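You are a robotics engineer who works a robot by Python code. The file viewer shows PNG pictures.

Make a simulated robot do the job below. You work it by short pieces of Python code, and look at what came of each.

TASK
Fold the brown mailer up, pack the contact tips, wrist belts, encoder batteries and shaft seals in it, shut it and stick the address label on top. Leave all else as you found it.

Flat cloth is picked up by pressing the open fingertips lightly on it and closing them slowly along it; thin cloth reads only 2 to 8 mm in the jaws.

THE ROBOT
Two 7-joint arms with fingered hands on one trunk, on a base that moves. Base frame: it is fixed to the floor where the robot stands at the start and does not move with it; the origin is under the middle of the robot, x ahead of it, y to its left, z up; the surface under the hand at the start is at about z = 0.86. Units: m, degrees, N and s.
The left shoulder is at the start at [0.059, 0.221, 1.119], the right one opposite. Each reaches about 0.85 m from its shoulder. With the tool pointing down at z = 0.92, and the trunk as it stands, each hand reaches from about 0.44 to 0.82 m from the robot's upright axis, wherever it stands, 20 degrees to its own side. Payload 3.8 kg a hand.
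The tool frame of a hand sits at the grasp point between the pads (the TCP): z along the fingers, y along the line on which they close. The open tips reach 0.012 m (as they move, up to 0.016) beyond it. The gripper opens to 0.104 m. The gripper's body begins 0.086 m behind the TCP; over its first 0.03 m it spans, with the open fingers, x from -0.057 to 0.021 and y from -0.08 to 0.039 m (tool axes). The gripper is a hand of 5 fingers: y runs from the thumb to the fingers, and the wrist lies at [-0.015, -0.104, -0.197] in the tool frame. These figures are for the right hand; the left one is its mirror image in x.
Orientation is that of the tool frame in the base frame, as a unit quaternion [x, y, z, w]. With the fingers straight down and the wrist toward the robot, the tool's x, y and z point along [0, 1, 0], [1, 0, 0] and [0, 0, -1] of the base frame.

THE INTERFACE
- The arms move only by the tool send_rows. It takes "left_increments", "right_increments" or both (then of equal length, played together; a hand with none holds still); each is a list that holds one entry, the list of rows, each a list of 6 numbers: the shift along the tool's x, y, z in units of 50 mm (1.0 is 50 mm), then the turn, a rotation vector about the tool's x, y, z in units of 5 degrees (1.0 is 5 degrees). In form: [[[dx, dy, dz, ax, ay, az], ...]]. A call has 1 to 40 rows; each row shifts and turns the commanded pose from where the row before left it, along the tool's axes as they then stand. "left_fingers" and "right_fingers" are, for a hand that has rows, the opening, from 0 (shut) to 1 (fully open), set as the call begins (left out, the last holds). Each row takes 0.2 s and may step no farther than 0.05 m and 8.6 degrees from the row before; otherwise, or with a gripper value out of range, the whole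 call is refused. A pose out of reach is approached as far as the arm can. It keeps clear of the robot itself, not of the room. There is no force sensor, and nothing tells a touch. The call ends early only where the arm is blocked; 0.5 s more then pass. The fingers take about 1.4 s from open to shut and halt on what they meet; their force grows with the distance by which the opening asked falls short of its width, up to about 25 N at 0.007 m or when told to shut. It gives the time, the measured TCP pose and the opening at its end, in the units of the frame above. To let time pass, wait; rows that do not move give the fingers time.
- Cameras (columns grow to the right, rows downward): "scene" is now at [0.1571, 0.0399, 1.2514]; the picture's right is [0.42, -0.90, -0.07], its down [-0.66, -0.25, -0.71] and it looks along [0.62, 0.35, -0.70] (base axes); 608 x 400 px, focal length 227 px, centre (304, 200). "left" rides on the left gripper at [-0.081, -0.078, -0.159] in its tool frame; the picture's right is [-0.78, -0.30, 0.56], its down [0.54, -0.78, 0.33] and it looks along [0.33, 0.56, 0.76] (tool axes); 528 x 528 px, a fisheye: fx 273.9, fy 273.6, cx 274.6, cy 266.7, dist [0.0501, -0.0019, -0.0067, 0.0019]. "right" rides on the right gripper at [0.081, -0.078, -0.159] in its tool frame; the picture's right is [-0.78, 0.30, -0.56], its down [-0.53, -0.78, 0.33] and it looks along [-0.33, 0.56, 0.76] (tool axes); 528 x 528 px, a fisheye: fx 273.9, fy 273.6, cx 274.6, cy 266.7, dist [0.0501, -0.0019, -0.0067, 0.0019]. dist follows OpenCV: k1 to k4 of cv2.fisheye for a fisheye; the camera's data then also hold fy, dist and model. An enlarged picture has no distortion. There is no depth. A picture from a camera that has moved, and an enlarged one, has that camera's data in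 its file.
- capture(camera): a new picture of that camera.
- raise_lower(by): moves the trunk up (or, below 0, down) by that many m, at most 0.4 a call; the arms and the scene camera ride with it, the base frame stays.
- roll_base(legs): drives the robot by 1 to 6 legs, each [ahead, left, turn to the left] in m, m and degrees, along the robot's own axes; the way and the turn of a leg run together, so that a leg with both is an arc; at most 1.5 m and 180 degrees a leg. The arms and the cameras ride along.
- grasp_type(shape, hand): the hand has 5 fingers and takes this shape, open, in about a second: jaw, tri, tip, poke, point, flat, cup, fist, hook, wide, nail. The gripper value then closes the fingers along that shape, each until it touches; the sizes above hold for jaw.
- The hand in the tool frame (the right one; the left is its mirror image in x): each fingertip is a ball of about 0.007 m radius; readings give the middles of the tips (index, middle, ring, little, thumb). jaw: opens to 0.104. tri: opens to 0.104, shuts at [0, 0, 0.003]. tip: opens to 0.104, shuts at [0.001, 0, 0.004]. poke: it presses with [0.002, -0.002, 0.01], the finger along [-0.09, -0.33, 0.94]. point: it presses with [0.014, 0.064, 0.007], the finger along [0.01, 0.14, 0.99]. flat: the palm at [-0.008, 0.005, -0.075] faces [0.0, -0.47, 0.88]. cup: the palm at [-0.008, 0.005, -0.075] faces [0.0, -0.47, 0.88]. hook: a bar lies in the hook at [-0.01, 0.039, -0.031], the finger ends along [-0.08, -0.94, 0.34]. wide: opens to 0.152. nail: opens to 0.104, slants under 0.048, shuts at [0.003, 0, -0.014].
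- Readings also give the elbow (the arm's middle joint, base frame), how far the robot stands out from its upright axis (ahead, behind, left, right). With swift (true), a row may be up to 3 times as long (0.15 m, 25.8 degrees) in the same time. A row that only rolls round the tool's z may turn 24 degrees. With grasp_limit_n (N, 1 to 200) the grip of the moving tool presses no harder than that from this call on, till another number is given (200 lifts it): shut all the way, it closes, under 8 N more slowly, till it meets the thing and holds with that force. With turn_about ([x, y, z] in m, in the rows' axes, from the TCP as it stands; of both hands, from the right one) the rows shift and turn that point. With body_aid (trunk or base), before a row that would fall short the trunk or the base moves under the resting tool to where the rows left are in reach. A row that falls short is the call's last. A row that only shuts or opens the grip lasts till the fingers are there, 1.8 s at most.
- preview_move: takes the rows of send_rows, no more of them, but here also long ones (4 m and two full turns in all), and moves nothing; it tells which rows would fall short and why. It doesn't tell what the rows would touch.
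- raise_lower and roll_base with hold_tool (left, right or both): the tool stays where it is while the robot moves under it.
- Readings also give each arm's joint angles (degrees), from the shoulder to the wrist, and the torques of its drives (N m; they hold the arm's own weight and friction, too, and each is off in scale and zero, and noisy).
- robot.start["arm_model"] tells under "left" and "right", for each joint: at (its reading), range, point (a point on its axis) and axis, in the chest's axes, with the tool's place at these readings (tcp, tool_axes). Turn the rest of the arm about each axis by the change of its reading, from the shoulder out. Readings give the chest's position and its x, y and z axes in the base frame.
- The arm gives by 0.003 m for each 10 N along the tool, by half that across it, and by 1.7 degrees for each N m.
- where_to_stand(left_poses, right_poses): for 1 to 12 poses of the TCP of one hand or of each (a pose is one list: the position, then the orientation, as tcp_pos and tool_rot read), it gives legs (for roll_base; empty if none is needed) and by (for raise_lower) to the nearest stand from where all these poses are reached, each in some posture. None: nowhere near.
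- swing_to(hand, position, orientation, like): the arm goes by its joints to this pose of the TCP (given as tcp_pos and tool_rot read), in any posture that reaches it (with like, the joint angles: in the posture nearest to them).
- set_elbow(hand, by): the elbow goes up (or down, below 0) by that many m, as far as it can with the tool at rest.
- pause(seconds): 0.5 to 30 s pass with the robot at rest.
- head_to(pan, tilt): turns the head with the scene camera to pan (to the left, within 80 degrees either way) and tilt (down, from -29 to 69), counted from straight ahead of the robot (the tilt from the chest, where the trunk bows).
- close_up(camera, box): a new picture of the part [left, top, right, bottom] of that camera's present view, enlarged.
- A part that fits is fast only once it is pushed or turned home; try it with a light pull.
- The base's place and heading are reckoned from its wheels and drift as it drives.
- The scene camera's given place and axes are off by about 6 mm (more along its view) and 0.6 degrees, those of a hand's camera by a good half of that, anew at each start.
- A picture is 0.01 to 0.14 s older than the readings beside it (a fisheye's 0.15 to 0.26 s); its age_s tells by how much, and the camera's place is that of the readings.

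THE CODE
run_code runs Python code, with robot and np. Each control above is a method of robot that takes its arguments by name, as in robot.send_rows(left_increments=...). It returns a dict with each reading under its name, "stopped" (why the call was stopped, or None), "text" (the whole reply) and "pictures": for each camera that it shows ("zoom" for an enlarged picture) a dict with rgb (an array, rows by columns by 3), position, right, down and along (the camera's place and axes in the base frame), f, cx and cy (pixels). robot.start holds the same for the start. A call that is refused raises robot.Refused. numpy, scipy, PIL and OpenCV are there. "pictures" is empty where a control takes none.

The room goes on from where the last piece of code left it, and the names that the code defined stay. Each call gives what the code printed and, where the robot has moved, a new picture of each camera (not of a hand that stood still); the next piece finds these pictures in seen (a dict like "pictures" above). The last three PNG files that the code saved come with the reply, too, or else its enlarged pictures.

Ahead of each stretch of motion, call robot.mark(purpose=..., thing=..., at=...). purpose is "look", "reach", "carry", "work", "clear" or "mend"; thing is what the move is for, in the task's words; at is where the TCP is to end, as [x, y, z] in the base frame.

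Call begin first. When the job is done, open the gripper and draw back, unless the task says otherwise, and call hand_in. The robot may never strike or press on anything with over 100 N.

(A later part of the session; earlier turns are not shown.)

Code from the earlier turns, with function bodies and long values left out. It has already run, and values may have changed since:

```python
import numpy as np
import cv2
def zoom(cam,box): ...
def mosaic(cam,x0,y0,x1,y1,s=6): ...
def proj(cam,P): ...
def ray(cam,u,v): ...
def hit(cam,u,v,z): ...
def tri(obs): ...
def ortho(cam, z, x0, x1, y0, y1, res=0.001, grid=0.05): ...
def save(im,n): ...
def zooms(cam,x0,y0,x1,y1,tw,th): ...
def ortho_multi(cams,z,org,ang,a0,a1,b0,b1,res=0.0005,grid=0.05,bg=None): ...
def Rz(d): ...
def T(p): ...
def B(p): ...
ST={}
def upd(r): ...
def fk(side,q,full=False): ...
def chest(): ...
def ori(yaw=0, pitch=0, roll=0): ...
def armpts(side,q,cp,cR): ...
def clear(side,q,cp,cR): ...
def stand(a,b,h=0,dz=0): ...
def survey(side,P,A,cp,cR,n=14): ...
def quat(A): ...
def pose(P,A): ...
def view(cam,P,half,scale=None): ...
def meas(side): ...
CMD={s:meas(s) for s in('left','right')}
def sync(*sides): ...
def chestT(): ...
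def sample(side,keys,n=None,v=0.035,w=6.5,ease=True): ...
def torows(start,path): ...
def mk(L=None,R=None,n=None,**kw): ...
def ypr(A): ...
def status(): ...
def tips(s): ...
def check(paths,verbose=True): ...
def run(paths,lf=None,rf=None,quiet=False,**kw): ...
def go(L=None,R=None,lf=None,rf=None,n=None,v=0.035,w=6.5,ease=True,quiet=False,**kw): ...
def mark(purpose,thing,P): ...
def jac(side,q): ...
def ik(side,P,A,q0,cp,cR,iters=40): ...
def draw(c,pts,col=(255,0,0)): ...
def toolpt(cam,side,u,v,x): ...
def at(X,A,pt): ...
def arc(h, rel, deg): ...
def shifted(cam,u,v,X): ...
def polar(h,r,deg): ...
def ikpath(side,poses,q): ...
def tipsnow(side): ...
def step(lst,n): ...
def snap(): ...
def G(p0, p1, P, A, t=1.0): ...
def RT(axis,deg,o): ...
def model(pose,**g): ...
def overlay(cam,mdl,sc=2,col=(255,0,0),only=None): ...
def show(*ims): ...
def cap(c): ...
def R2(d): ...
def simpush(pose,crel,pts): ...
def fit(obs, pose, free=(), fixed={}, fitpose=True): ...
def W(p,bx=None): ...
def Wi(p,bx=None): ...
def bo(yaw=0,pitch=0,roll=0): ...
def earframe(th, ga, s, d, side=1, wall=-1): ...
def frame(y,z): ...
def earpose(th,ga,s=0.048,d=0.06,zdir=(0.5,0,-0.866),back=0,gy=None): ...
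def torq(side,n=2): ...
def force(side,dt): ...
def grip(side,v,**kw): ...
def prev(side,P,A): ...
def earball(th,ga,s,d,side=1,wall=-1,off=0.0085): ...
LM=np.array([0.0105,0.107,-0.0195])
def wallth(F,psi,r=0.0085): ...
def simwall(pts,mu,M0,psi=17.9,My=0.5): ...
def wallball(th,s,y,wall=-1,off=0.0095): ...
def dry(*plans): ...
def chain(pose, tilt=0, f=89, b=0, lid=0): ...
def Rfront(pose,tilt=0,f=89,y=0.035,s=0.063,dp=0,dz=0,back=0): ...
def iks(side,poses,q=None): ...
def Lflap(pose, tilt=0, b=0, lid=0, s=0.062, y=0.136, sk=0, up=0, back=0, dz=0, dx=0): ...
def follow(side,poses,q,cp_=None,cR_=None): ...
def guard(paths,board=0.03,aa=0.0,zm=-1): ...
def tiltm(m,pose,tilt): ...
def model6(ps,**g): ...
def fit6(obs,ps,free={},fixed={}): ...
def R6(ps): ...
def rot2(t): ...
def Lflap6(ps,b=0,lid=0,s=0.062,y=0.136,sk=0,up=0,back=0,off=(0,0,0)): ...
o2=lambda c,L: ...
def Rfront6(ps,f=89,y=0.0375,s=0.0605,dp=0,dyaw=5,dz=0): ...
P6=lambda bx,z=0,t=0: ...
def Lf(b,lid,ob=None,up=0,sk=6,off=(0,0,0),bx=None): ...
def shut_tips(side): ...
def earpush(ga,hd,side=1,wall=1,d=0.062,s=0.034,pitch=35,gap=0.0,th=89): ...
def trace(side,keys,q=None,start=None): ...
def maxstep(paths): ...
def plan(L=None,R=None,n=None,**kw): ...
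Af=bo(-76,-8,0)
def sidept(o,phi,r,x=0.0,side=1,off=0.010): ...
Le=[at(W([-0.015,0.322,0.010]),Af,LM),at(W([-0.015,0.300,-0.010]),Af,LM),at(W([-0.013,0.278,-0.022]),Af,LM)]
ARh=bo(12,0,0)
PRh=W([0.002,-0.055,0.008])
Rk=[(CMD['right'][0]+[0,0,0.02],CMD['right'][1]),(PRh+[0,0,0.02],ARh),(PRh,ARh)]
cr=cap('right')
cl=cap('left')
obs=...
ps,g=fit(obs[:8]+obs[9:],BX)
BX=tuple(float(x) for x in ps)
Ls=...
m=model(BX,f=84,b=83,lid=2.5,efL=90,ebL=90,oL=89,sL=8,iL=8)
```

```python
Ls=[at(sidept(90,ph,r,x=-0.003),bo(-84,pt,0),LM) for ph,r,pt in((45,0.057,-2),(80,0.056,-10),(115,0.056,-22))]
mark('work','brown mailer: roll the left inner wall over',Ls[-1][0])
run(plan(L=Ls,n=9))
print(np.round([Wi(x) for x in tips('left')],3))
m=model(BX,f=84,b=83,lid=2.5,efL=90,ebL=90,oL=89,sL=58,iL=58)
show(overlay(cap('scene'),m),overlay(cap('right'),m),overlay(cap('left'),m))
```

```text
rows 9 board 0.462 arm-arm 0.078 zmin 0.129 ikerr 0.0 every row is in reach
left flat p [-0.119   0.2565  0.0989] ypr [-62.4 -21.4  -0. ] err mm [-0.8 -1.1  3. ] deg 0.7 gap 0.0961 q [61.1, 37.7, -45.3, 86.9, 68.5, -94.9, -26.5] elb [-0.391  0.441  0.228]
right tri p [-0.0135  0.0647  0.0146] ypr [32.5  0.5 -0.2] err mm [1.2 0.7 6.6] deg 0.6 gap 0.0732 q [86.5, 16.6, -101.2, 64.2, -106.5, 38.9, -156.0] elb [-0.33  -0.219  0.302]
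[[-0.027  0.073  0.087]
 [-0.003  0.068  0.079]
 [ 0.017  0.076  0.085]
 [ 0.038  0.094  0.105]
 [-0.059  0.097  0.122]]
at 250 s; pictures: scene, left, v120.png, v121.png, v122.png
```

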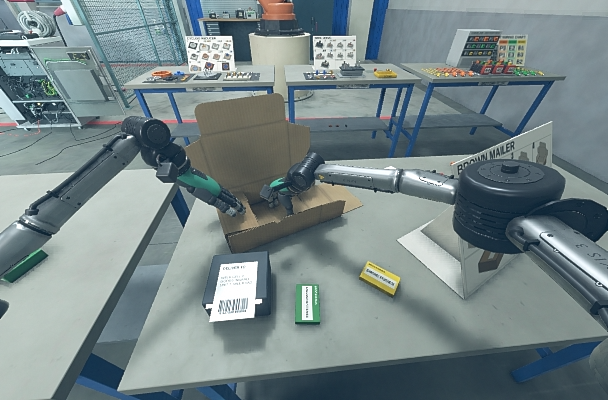

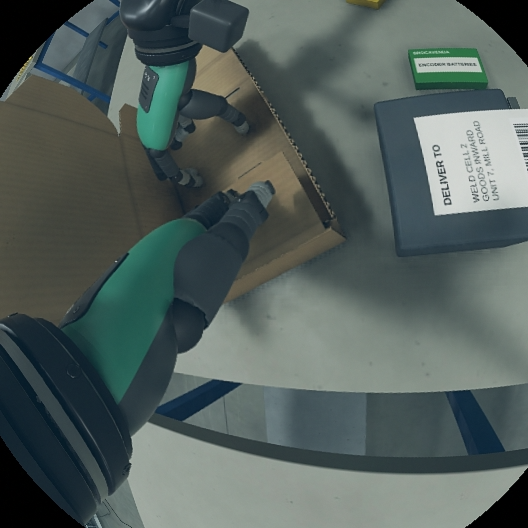

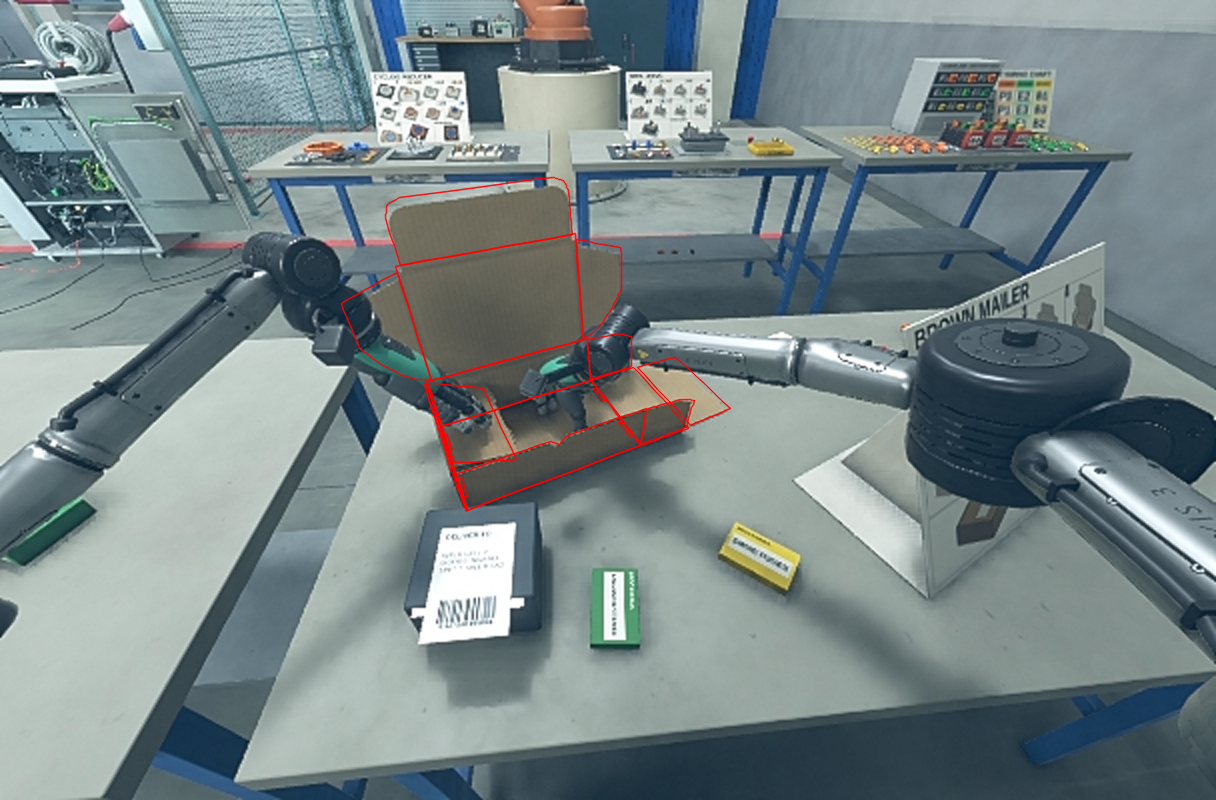

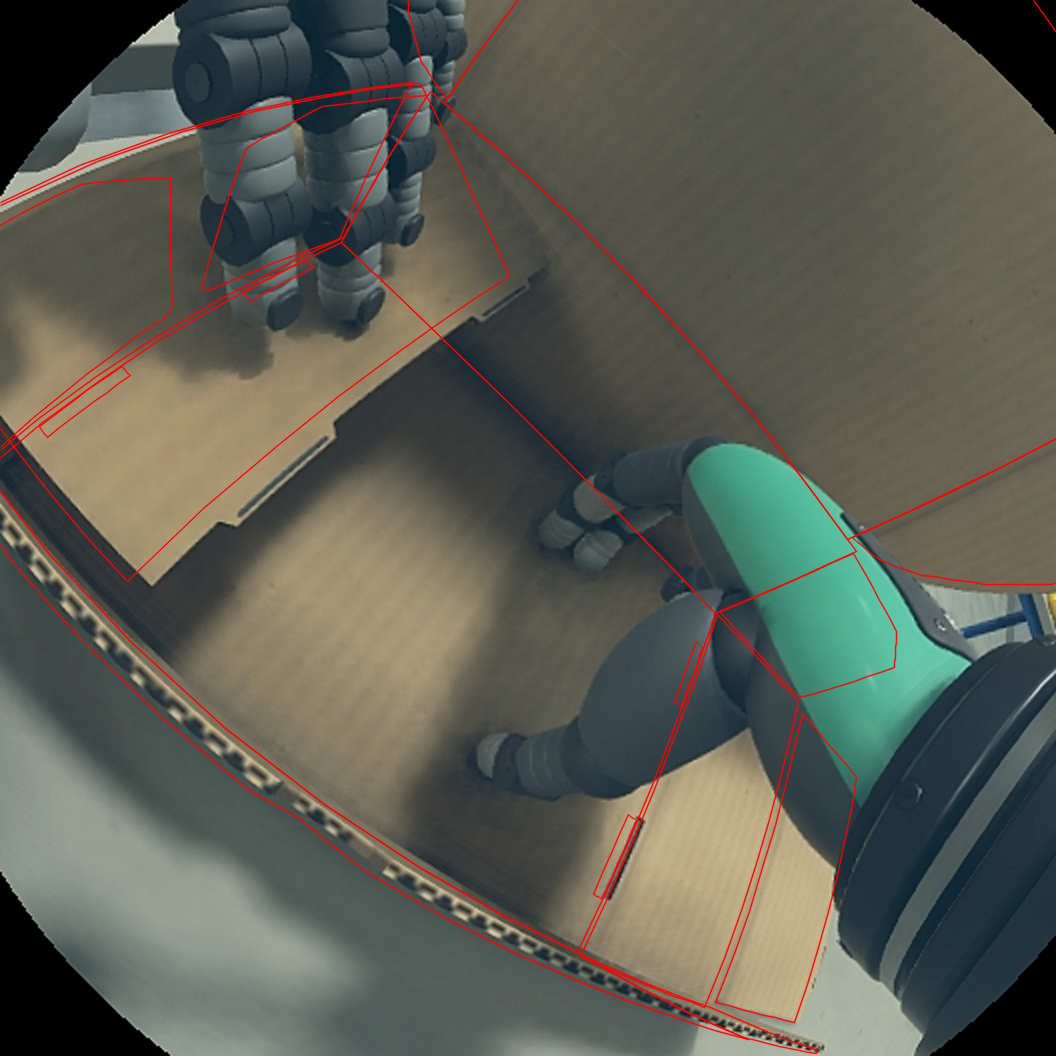

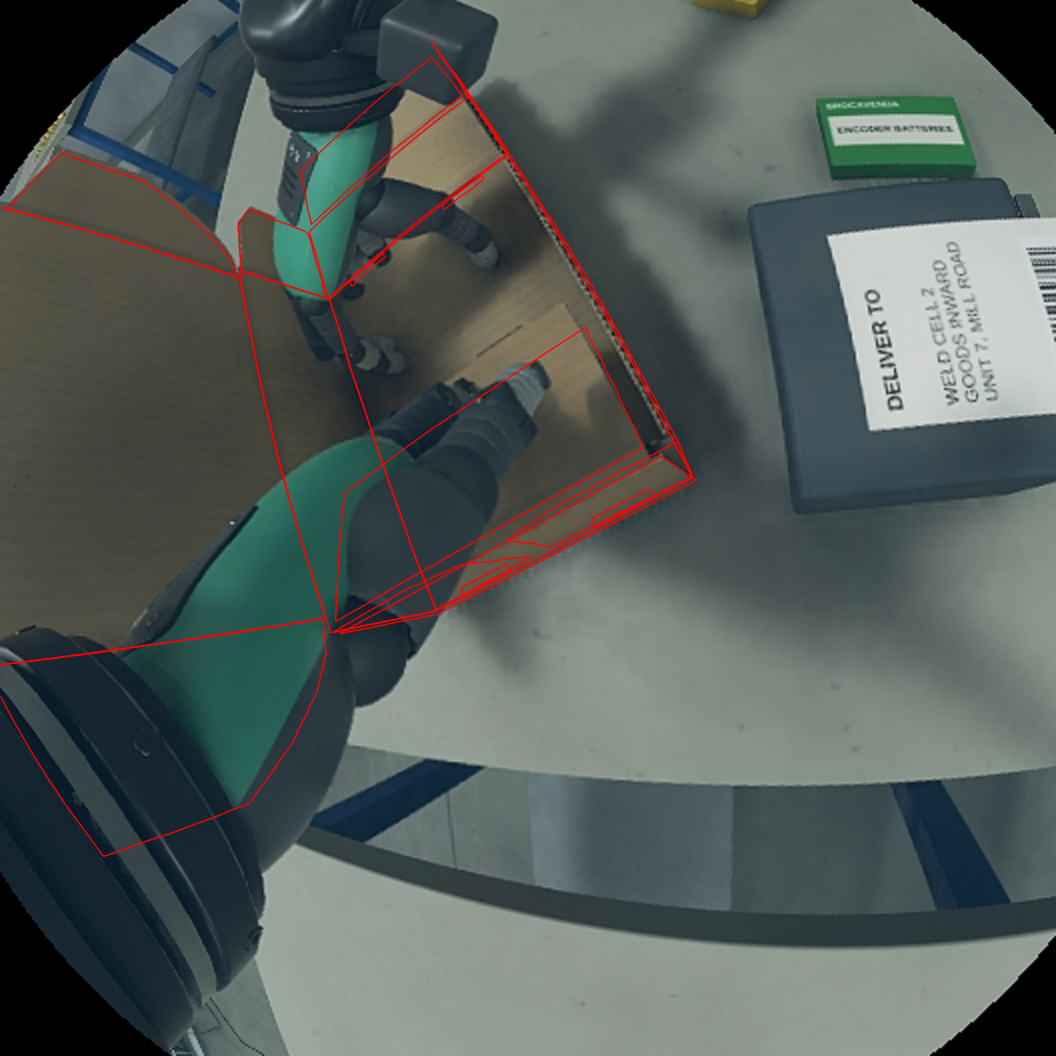

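```python
Ah=bo(-86,12,0); hov=(W([-0.005,0.295,0.112]),Ah)
Lk=[at(sidept(88,65,0.058,x=-0.003),bo(-84,-10,0),LM),at(W([-0.003,0.14,0.15]),bo(-85,2,0),LM),hov]
mark('reach','brown mailer: left side wall, to squeeze it shut',hov[0])
run(plan(L=Lk,n=8),quiet=True)
upd(robot.grasp_type(shape='jaw',hand='left')); status()
print(np.round(ST['left_fingertips'],3))
cr=cap('right'); cl=cap('left')
m=model(BX,f=84,b=83,lid=2.5,efL=87,ebL=90,oL=55,sL=27,iL=27)
show(overlay(cap('scene'),m),overlay(cr,m),overlay(cl,m))
```

```text
rows 8 board 0.473 arm-arm 0.084 zmin 0.141 ikerr 0.0 every row is in reach
left jaw p [-0.146   0.3776  0.1151] ypr [-64.6  12.2  -0. ] err mm [-1.7 -1.3  3.1] deg 0.2 gap 0.1001 q [30.1, 61.5, -14.5, 90.8, 104.7, -74.6, -57.0] elb [-0.519  0.536  0.228]
right tri p [-0.013   0.0663  0.0144] ypr [32.5  0.7 -0.3] err mm [1.7 2.3 6.4] deg 0.7 gap 0.0722 q [86.7, 16.7, -101.1, 64.4, -106.6, 38.9, -155.8] elb [-0.329 -0.22   0.299]
[[-0.007  0.06   0.002]
 [ 0.011  0.064  0.004]
 [ 0.028  0.067 -0.003]
 [ 0.044  0.06  -0.02 ]
 [-0.009 -0.052  0.004]]
at 253 s; pictures: scene, left, v123.png, v124.png, v125.png
```

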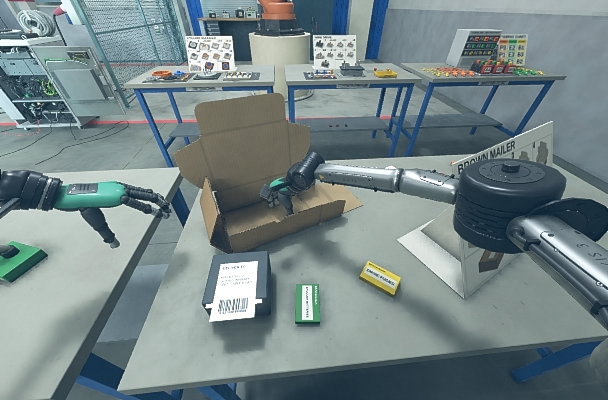

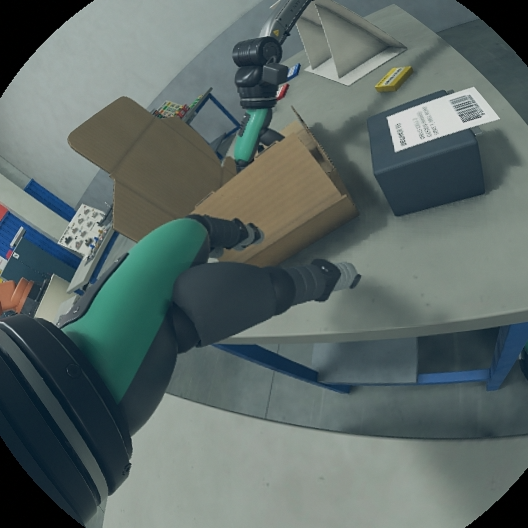

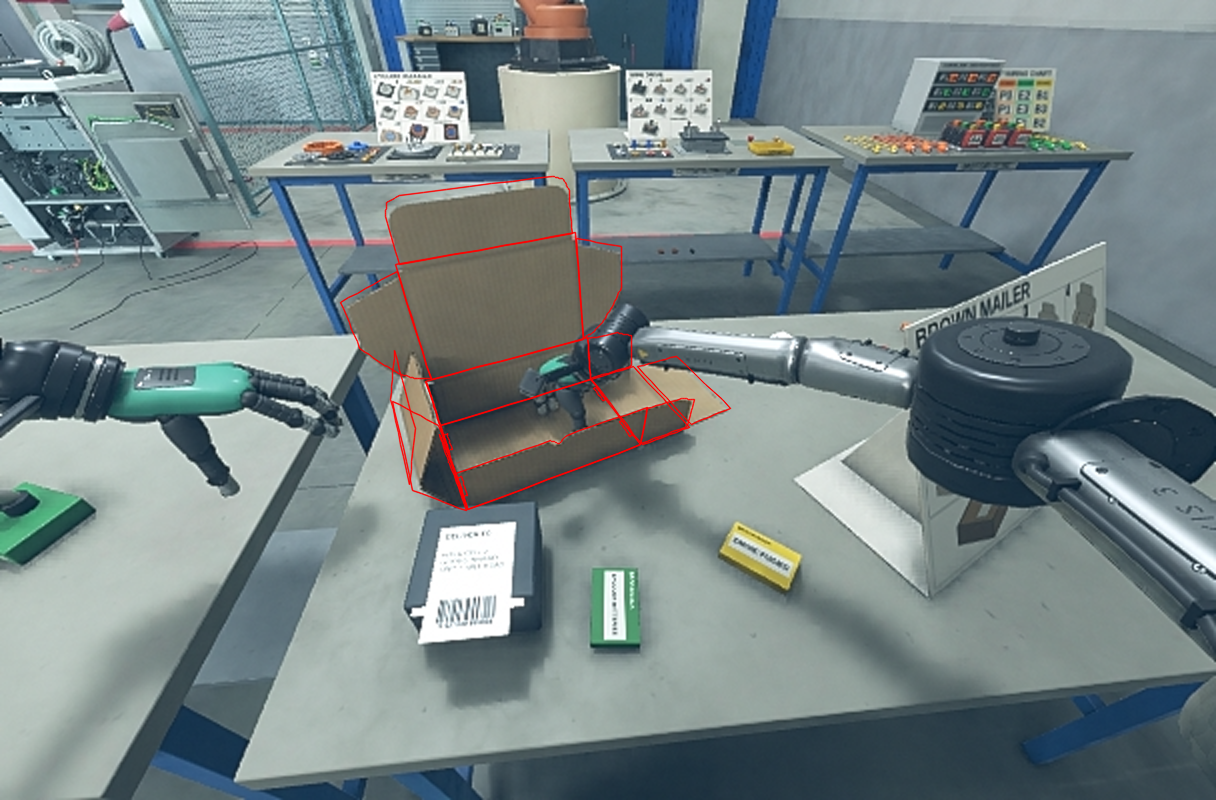

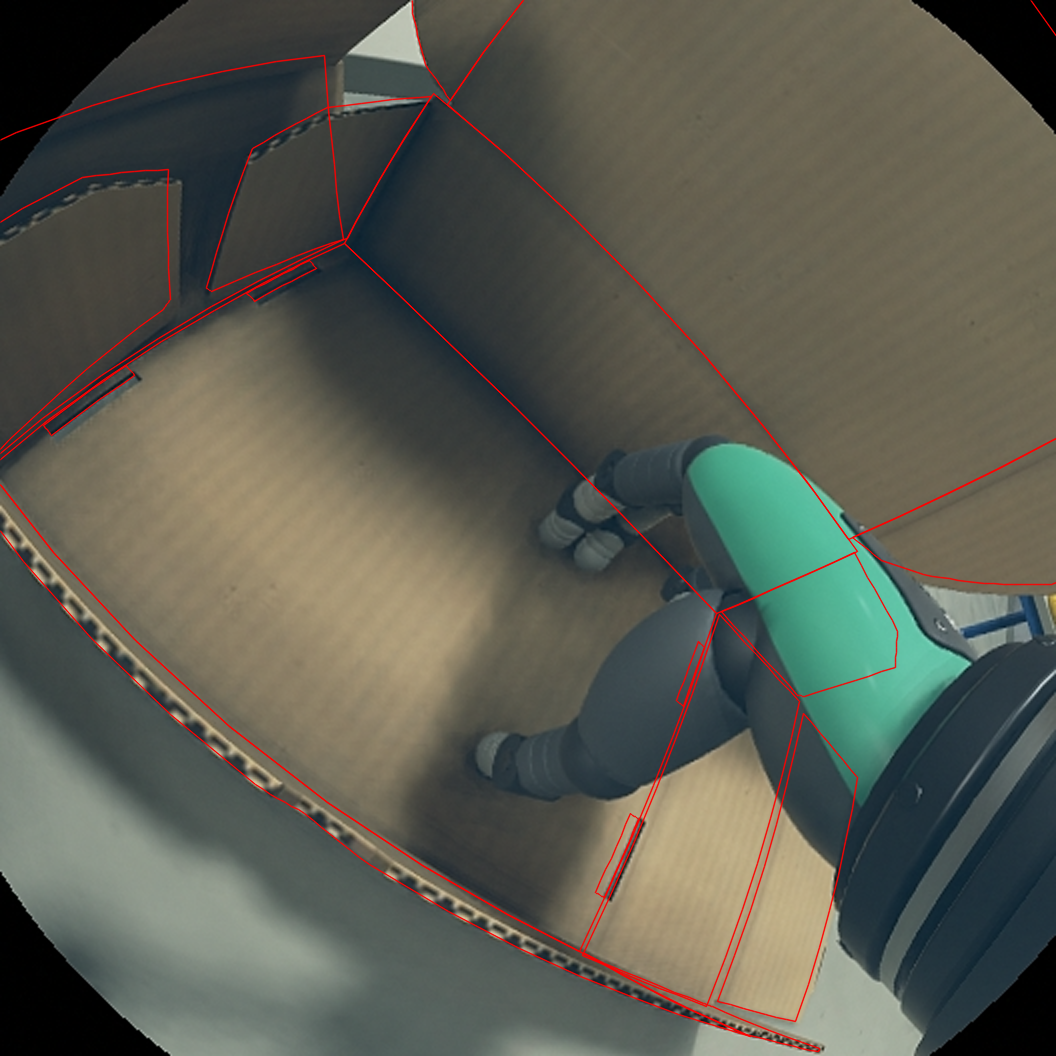

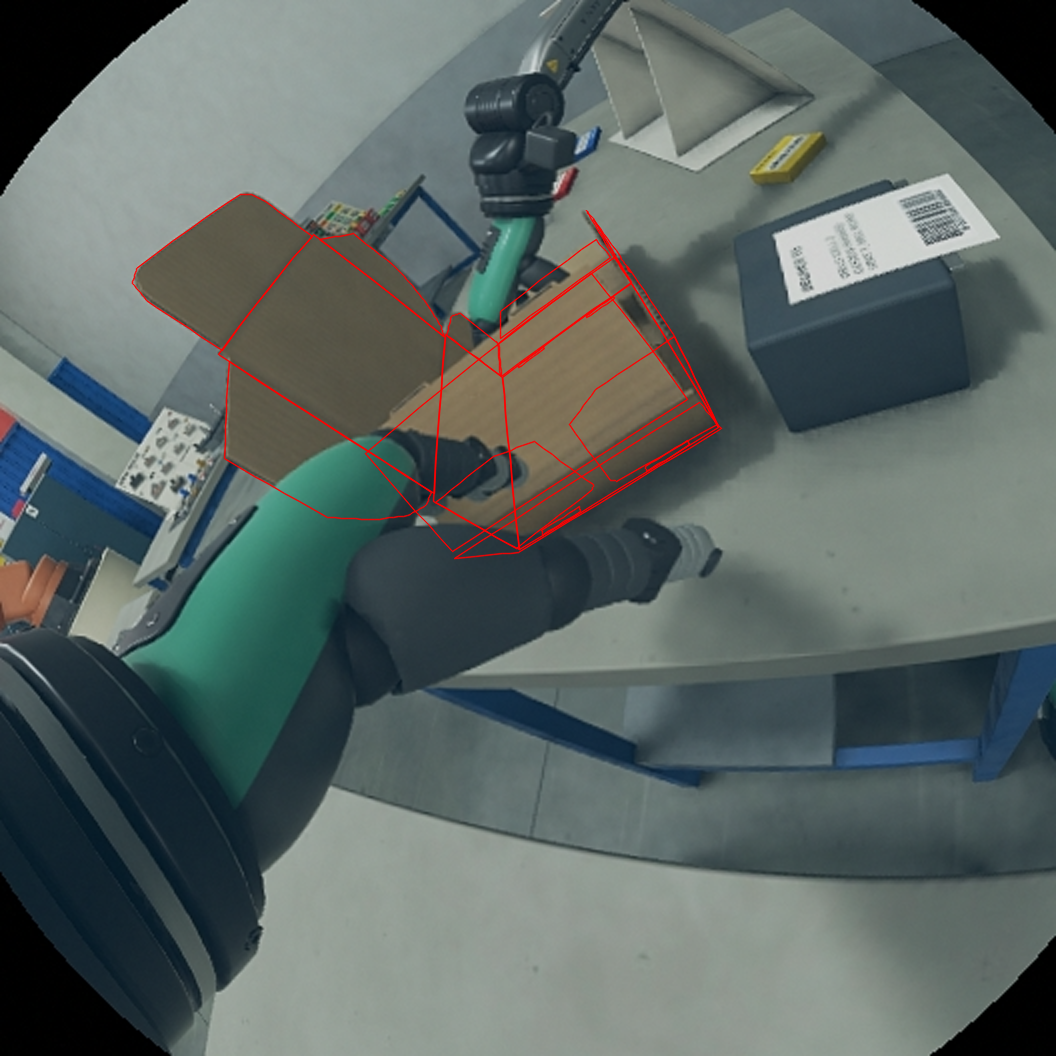

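```python
def jawtip(v,side): return np.array([0.011*(1 if side>0 else -1),0.007+0.052*v,0.004+0.004*np.sin(np.pi*v)])
def rollpose(y,z,v,pitch,side=1,x=0.006,hd=-90):
    return at(W([x,side*y,z]),bo(hd*side,pitch,0),jawtip(v,side))
def yz(o,ph,r): return Wi(sidept(o,ph,r))[1:]
v0=0.62
Lk=[rollpose(*(yz(60,57,0.056)+[0.012,0.004]),v0,20,hd=-87),rollpose(*yz(78,62,0.056),v0,16,hd=-88),rollpose(*yz(89,78,0.057),v0,7),rollpose(0.064,0.085,v0,0),rollpose(0.064,0.054,v0,-2)]
for P,A in Lk: print(np.round(Wi(P+A@jawtip(v0,1)),3),np.round(Wi(P+A@[0,-0.008-0.052*v0,0.006]),3))
mark('work','brown mailer: roll the left inner wall down',Lk[-1][0])
run(plan(L=Lk,n=14),lf=v0)
print(np.round([Wi(x) for x in tips('left')],3))
m=model(BX,f=84,b=83,lid=2.5,efL=90,ebL=90,oL=88,sL=64,iL=64)
show(overlay(cap('right'),m),overlay(cap('left'),m))
```

```text
[0.006 0.165 0.139] [-0.009  0.239  0.113]
[0.006 0.106 0.133] [-0.008  0.183  0.113]
[0.006 0.072 0.113] [-0.005  0.151  0.105]
[0.006 0.064 0.085] [-0.005  0.143  0.087]
[0.006 0.064 0.054] [-0.005  0.143  0.058]
rows 14 board 0.452 arm-arm 0.058 zmin 0.098 ikerr 0.0 every row is in reach
left jaw p [-0.0758  0.1976  0.0647] ypr [-68.8  -1.6   0. ] err mm [-1.1 -2.3  1.6] deg 0.4 gap 0.0659 q [56.6, 33.9, -43.1, 79.0, 77.0, -76.3, -40.5] elb [-0.393  0.424  0.206]
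right tri p [-0.0128  0.0658  0.0143] ypr [32.4  0.4 -0.2] err mm [1.8 1.8 6.3] deg 0.5 gap 0.0738 q [86.6, 16.5, -101.1, 64.1, -106.4, 39.1, -155.9] elb [-0.329 -0.218  0.3  ]
[[-0.013  0.062  0.06 ]
 [ 0.004  0.063  0.059]
 [ 0.02   0.061  0.064]
 [ 0.035  0.059  0.075]
 [-0.007  0.141  0.063]]
at 256 s; pictures: scene, left, v126.png, v127.png
```

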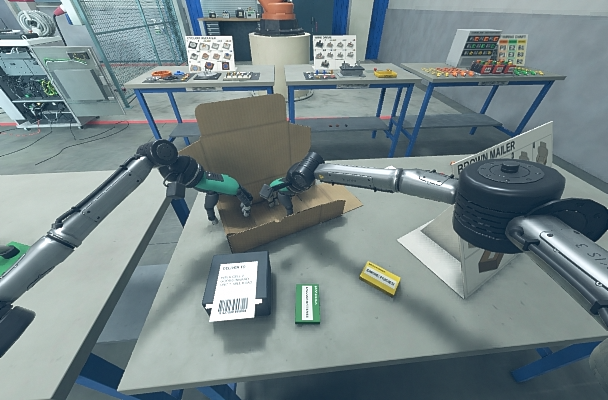

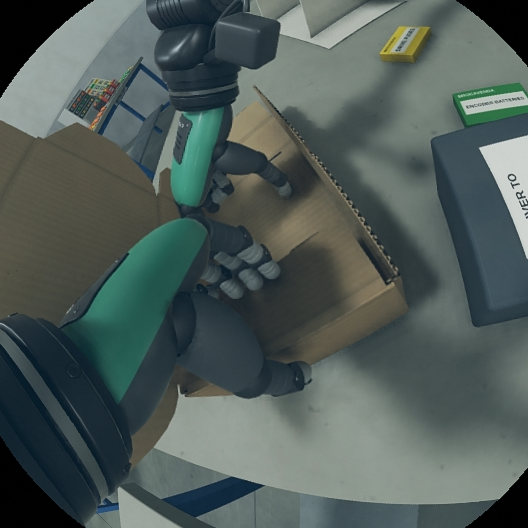

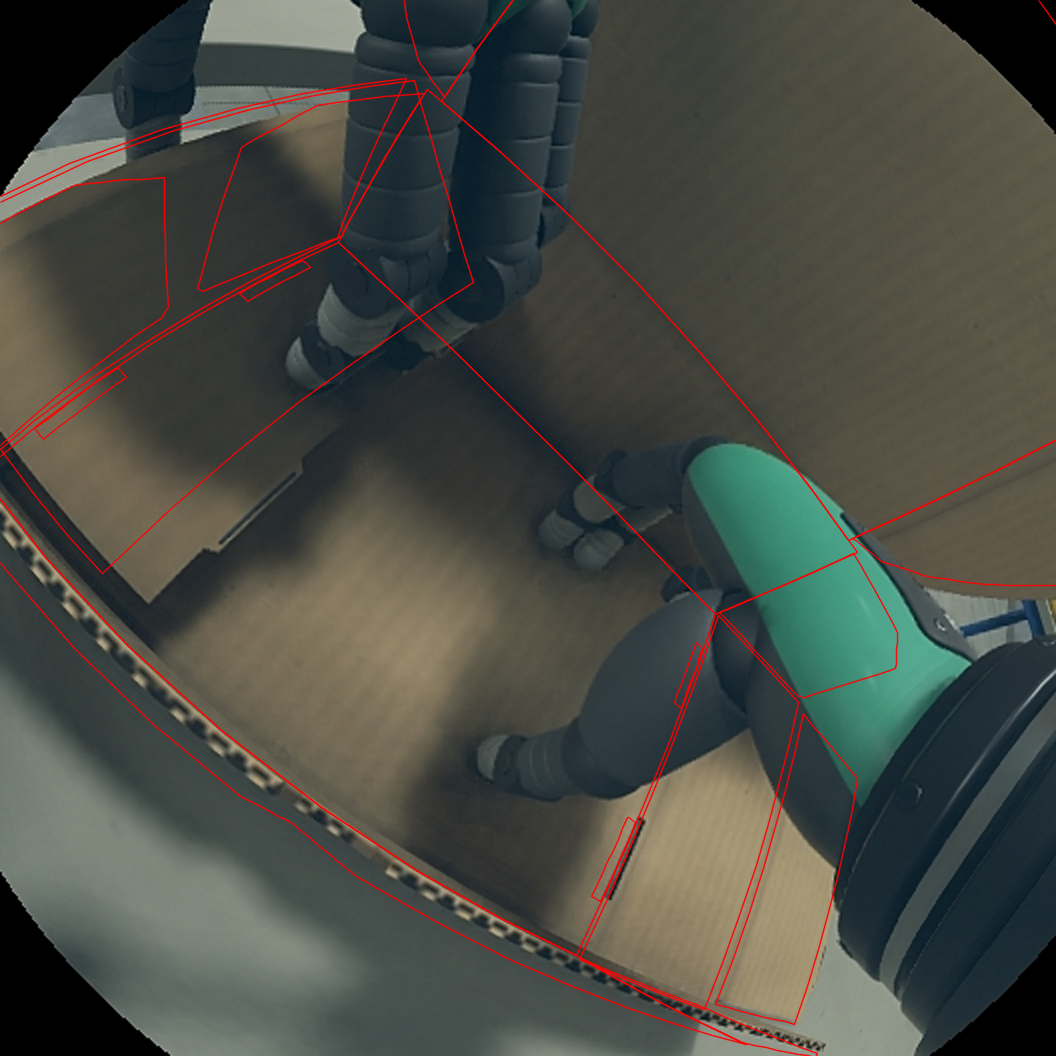

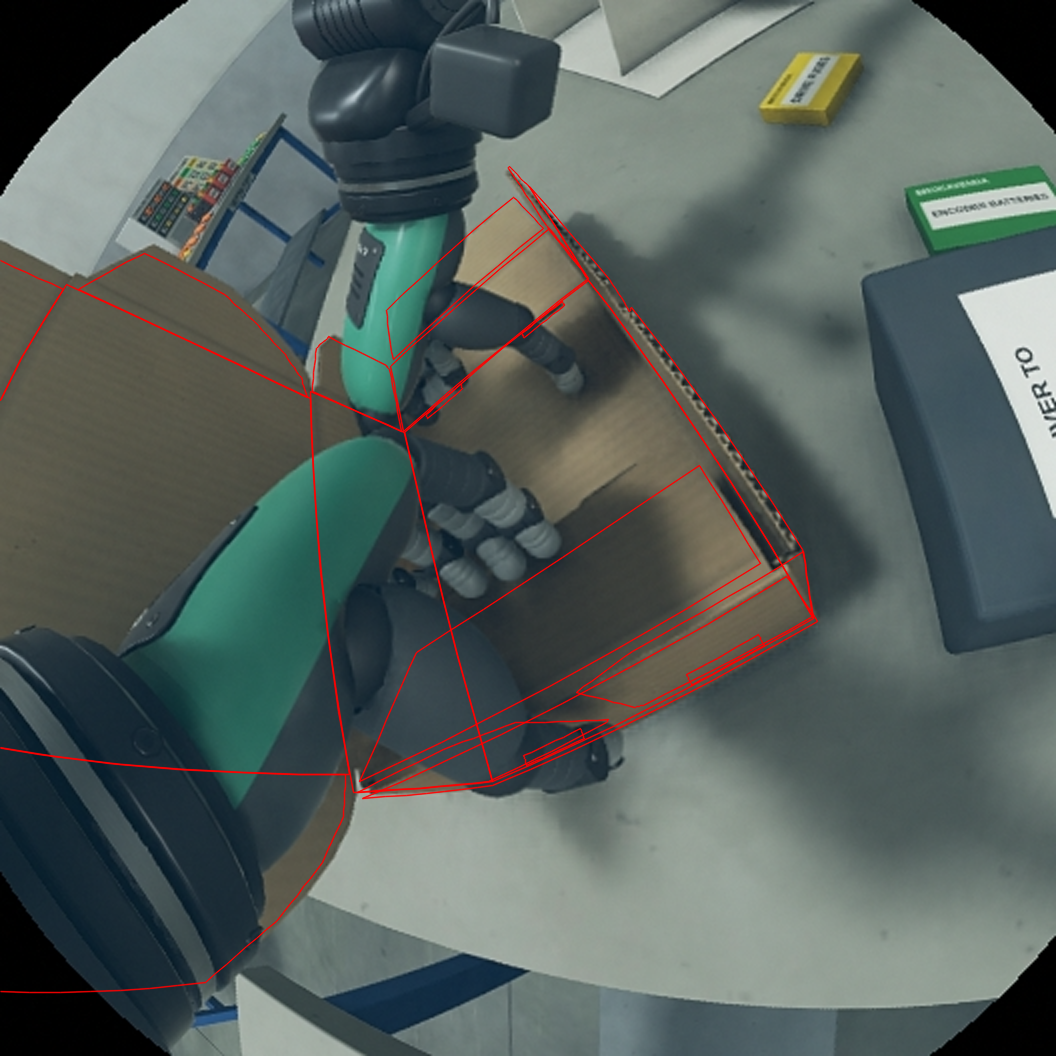

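```python
k1=rollpose(0.089,0.043,0.33,-2); k2=(W([-0.005,0.1255,0.043]),bo(-90,-1,0))
print(np.round(Wi(k1[0]),3))
mark('work','brown mailer: squeeze the left side wall, tabs into the slots',k2[0])
run(plan(L=[k1],n=2),lf=0.33,grasp_limit_n=10,quiet=True)
print(np.round([Wi(x) for x in tips('left')],3))
im1=cap('right')['rgb']
run(plan(L=[k2],n=2),lf=0.08,quiet=True)
grip('left',0.0,grasp_limit_n=200); status()
print(np.round([Wi(x) for x in tips('left')],3))
cr=cap('right'); cl=cap('left')
show(cv2.resize(im1,None,fx=2,fy=2),cv2.resize(cr['rgb'],None,fx=2,fy=2),cv2.resize(cl['rgb'],None,fx=2,fy=2))
```

```text
[-0.005  0.113  0.051]
rows 2 board 0.461 arm-arm 0.064 zmin 0.087 ikerr 0.0 every row is in reach
[[-0.012  0.08   0.049]
 [ 0.005  0.079  0.049]
 [ 0.021  0.083  0.053]
 [ 0.035  0.081  0.065]
 [-0.006  0.14   0.051]]
rows 2 board 0.473 arm-arm 0.076 zmin 0.078 ikerr 0.0 every row is in reach
left jaw p [-0.083   0.2175  0.0442] ypr [-68.7  -1.   -0.1] err mm [-0.1 -3.5  1.2] deg 0.1 gap 0.0235 q [52.8, 36.8, -41.7, 80.2, 78.5, -74.4, -43.6] elb [-0.409  0.442  0.197]
right tri p [-0.0149  0.0662  0.0141] ypr [32.6  0.4 -0.1] err mm [-0.2  2.1  6.1] deg 0.5 gap 0.0719 q [86.6, 16.5, -101.1, 64.1, -106.1, 39.1, -156.3] elb [-0.328 -0.218  0.297]
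[[-0.013  0.104  0.041]
 [ 0.005  0.102  0.04 ]
 [ 0.02   0.102  0.044]
 [ 0.037  0.106  0.056]
 [-0.007  0.136  0.043]]
at 259 s; pictures: scene, left, v128.png, v129.png, v130.png
```

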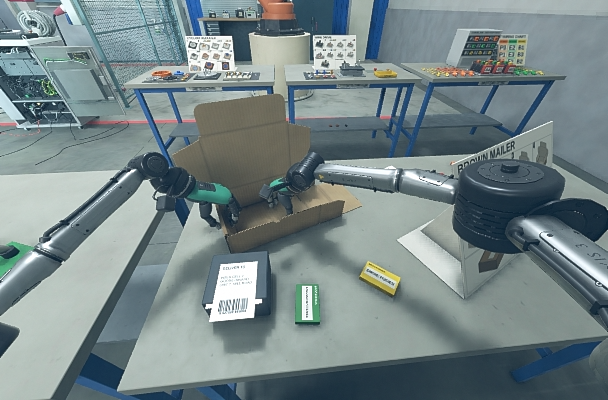

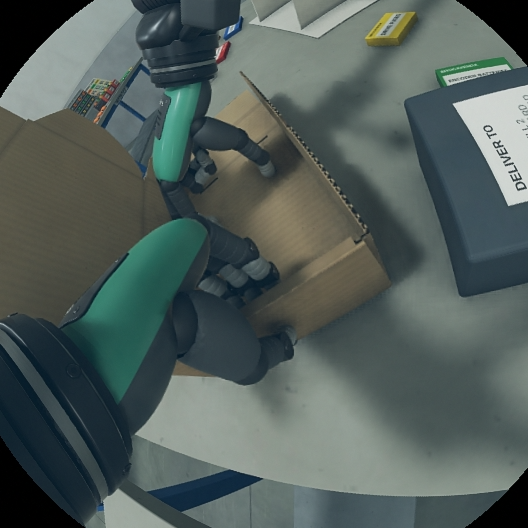

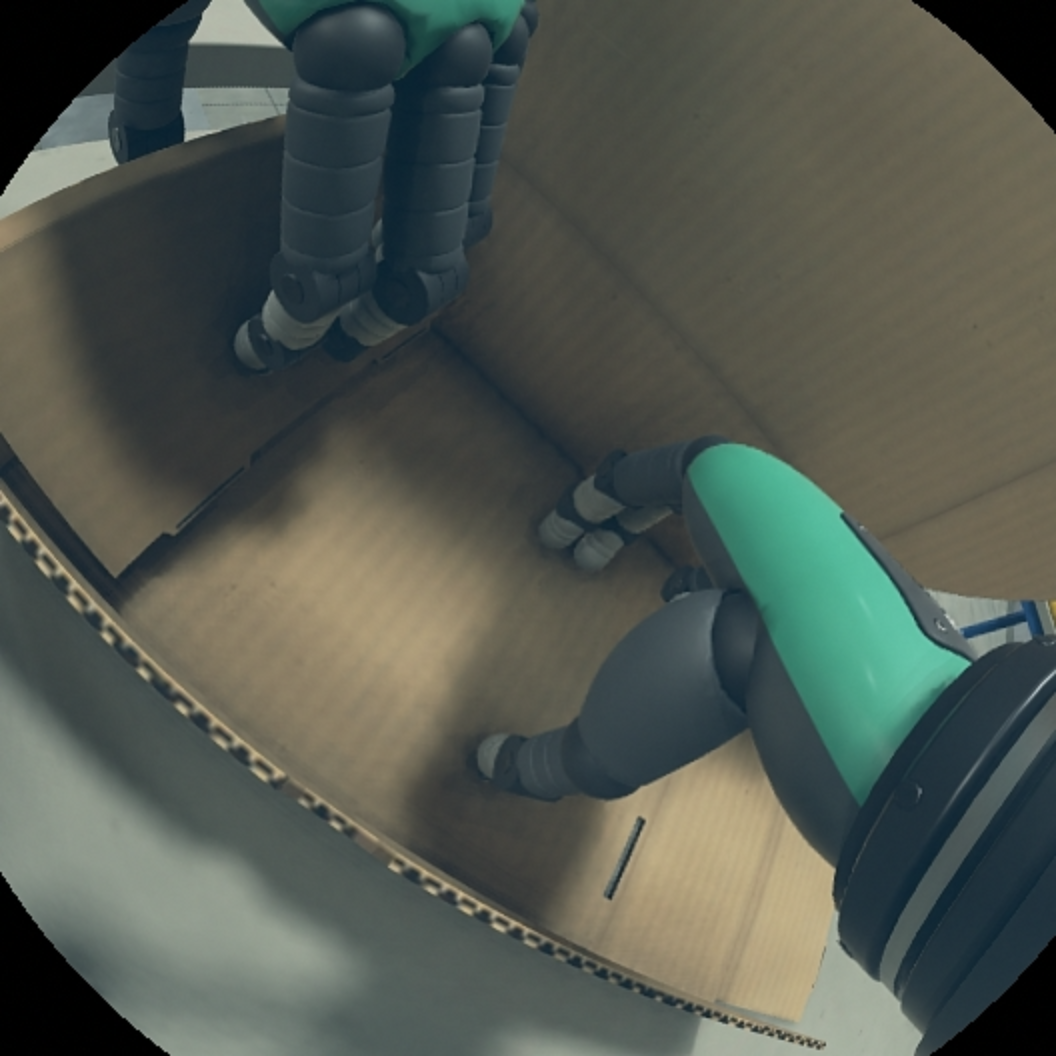

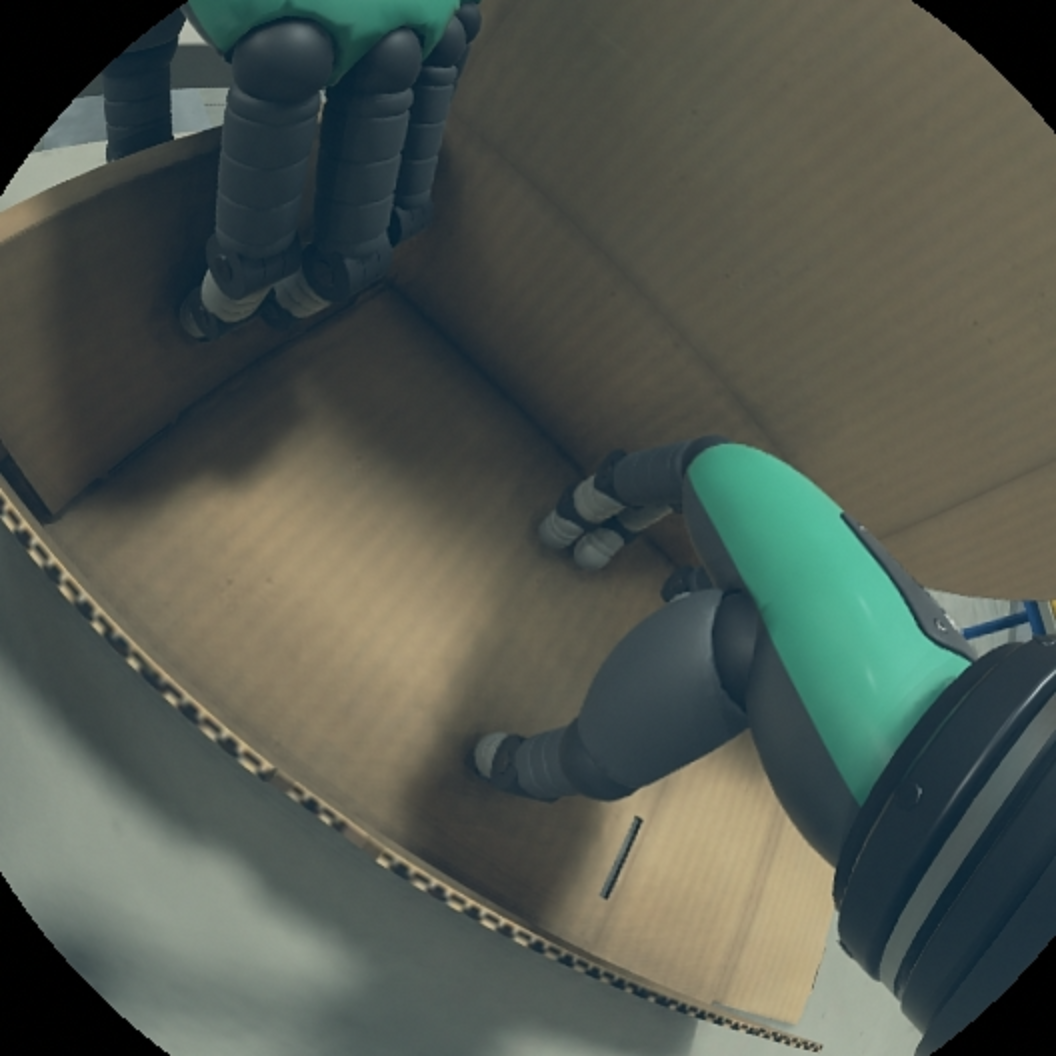

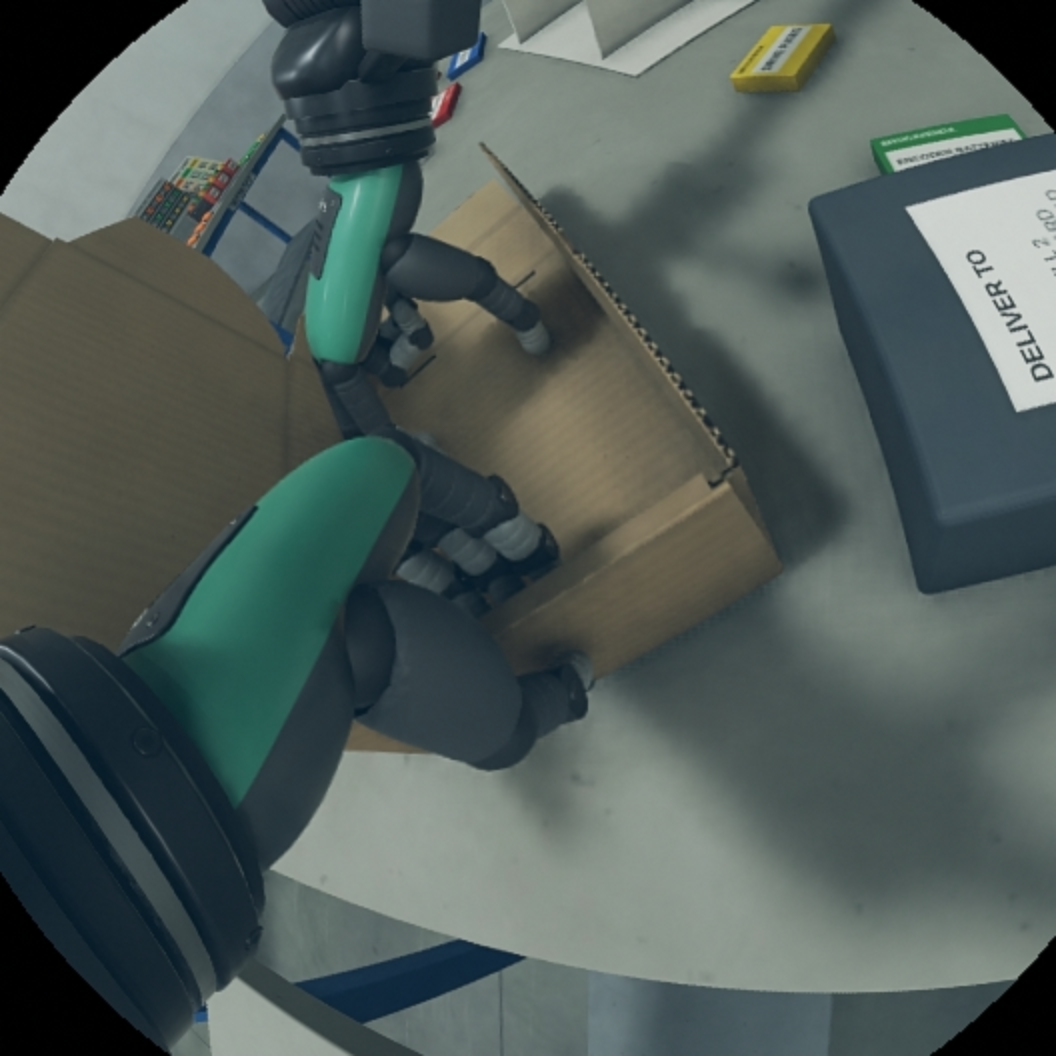

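```python
z=zoom('right',[0,110,210,290]); z2=zoom('right',[10,180,130,280]); z3=zoom('left',[270,190,400,320])
m=model(BX,f=86,b=84,lid=2.5,efL=90,ebL=90,oL=90,sL=83,iL=83)
show(overlay(z,m,only=['iL','slotL0','slotL1','base']),cv2.resize(z2['rgb'],None,fx=2,fy=2),cv2.resize(z3['rgb'],None,fx=2,fy=2))
print(ST['left_finger_gap'])
```

```text
0.0235
at 259 s; pictures: v131.png, v132.png, v133.png
```

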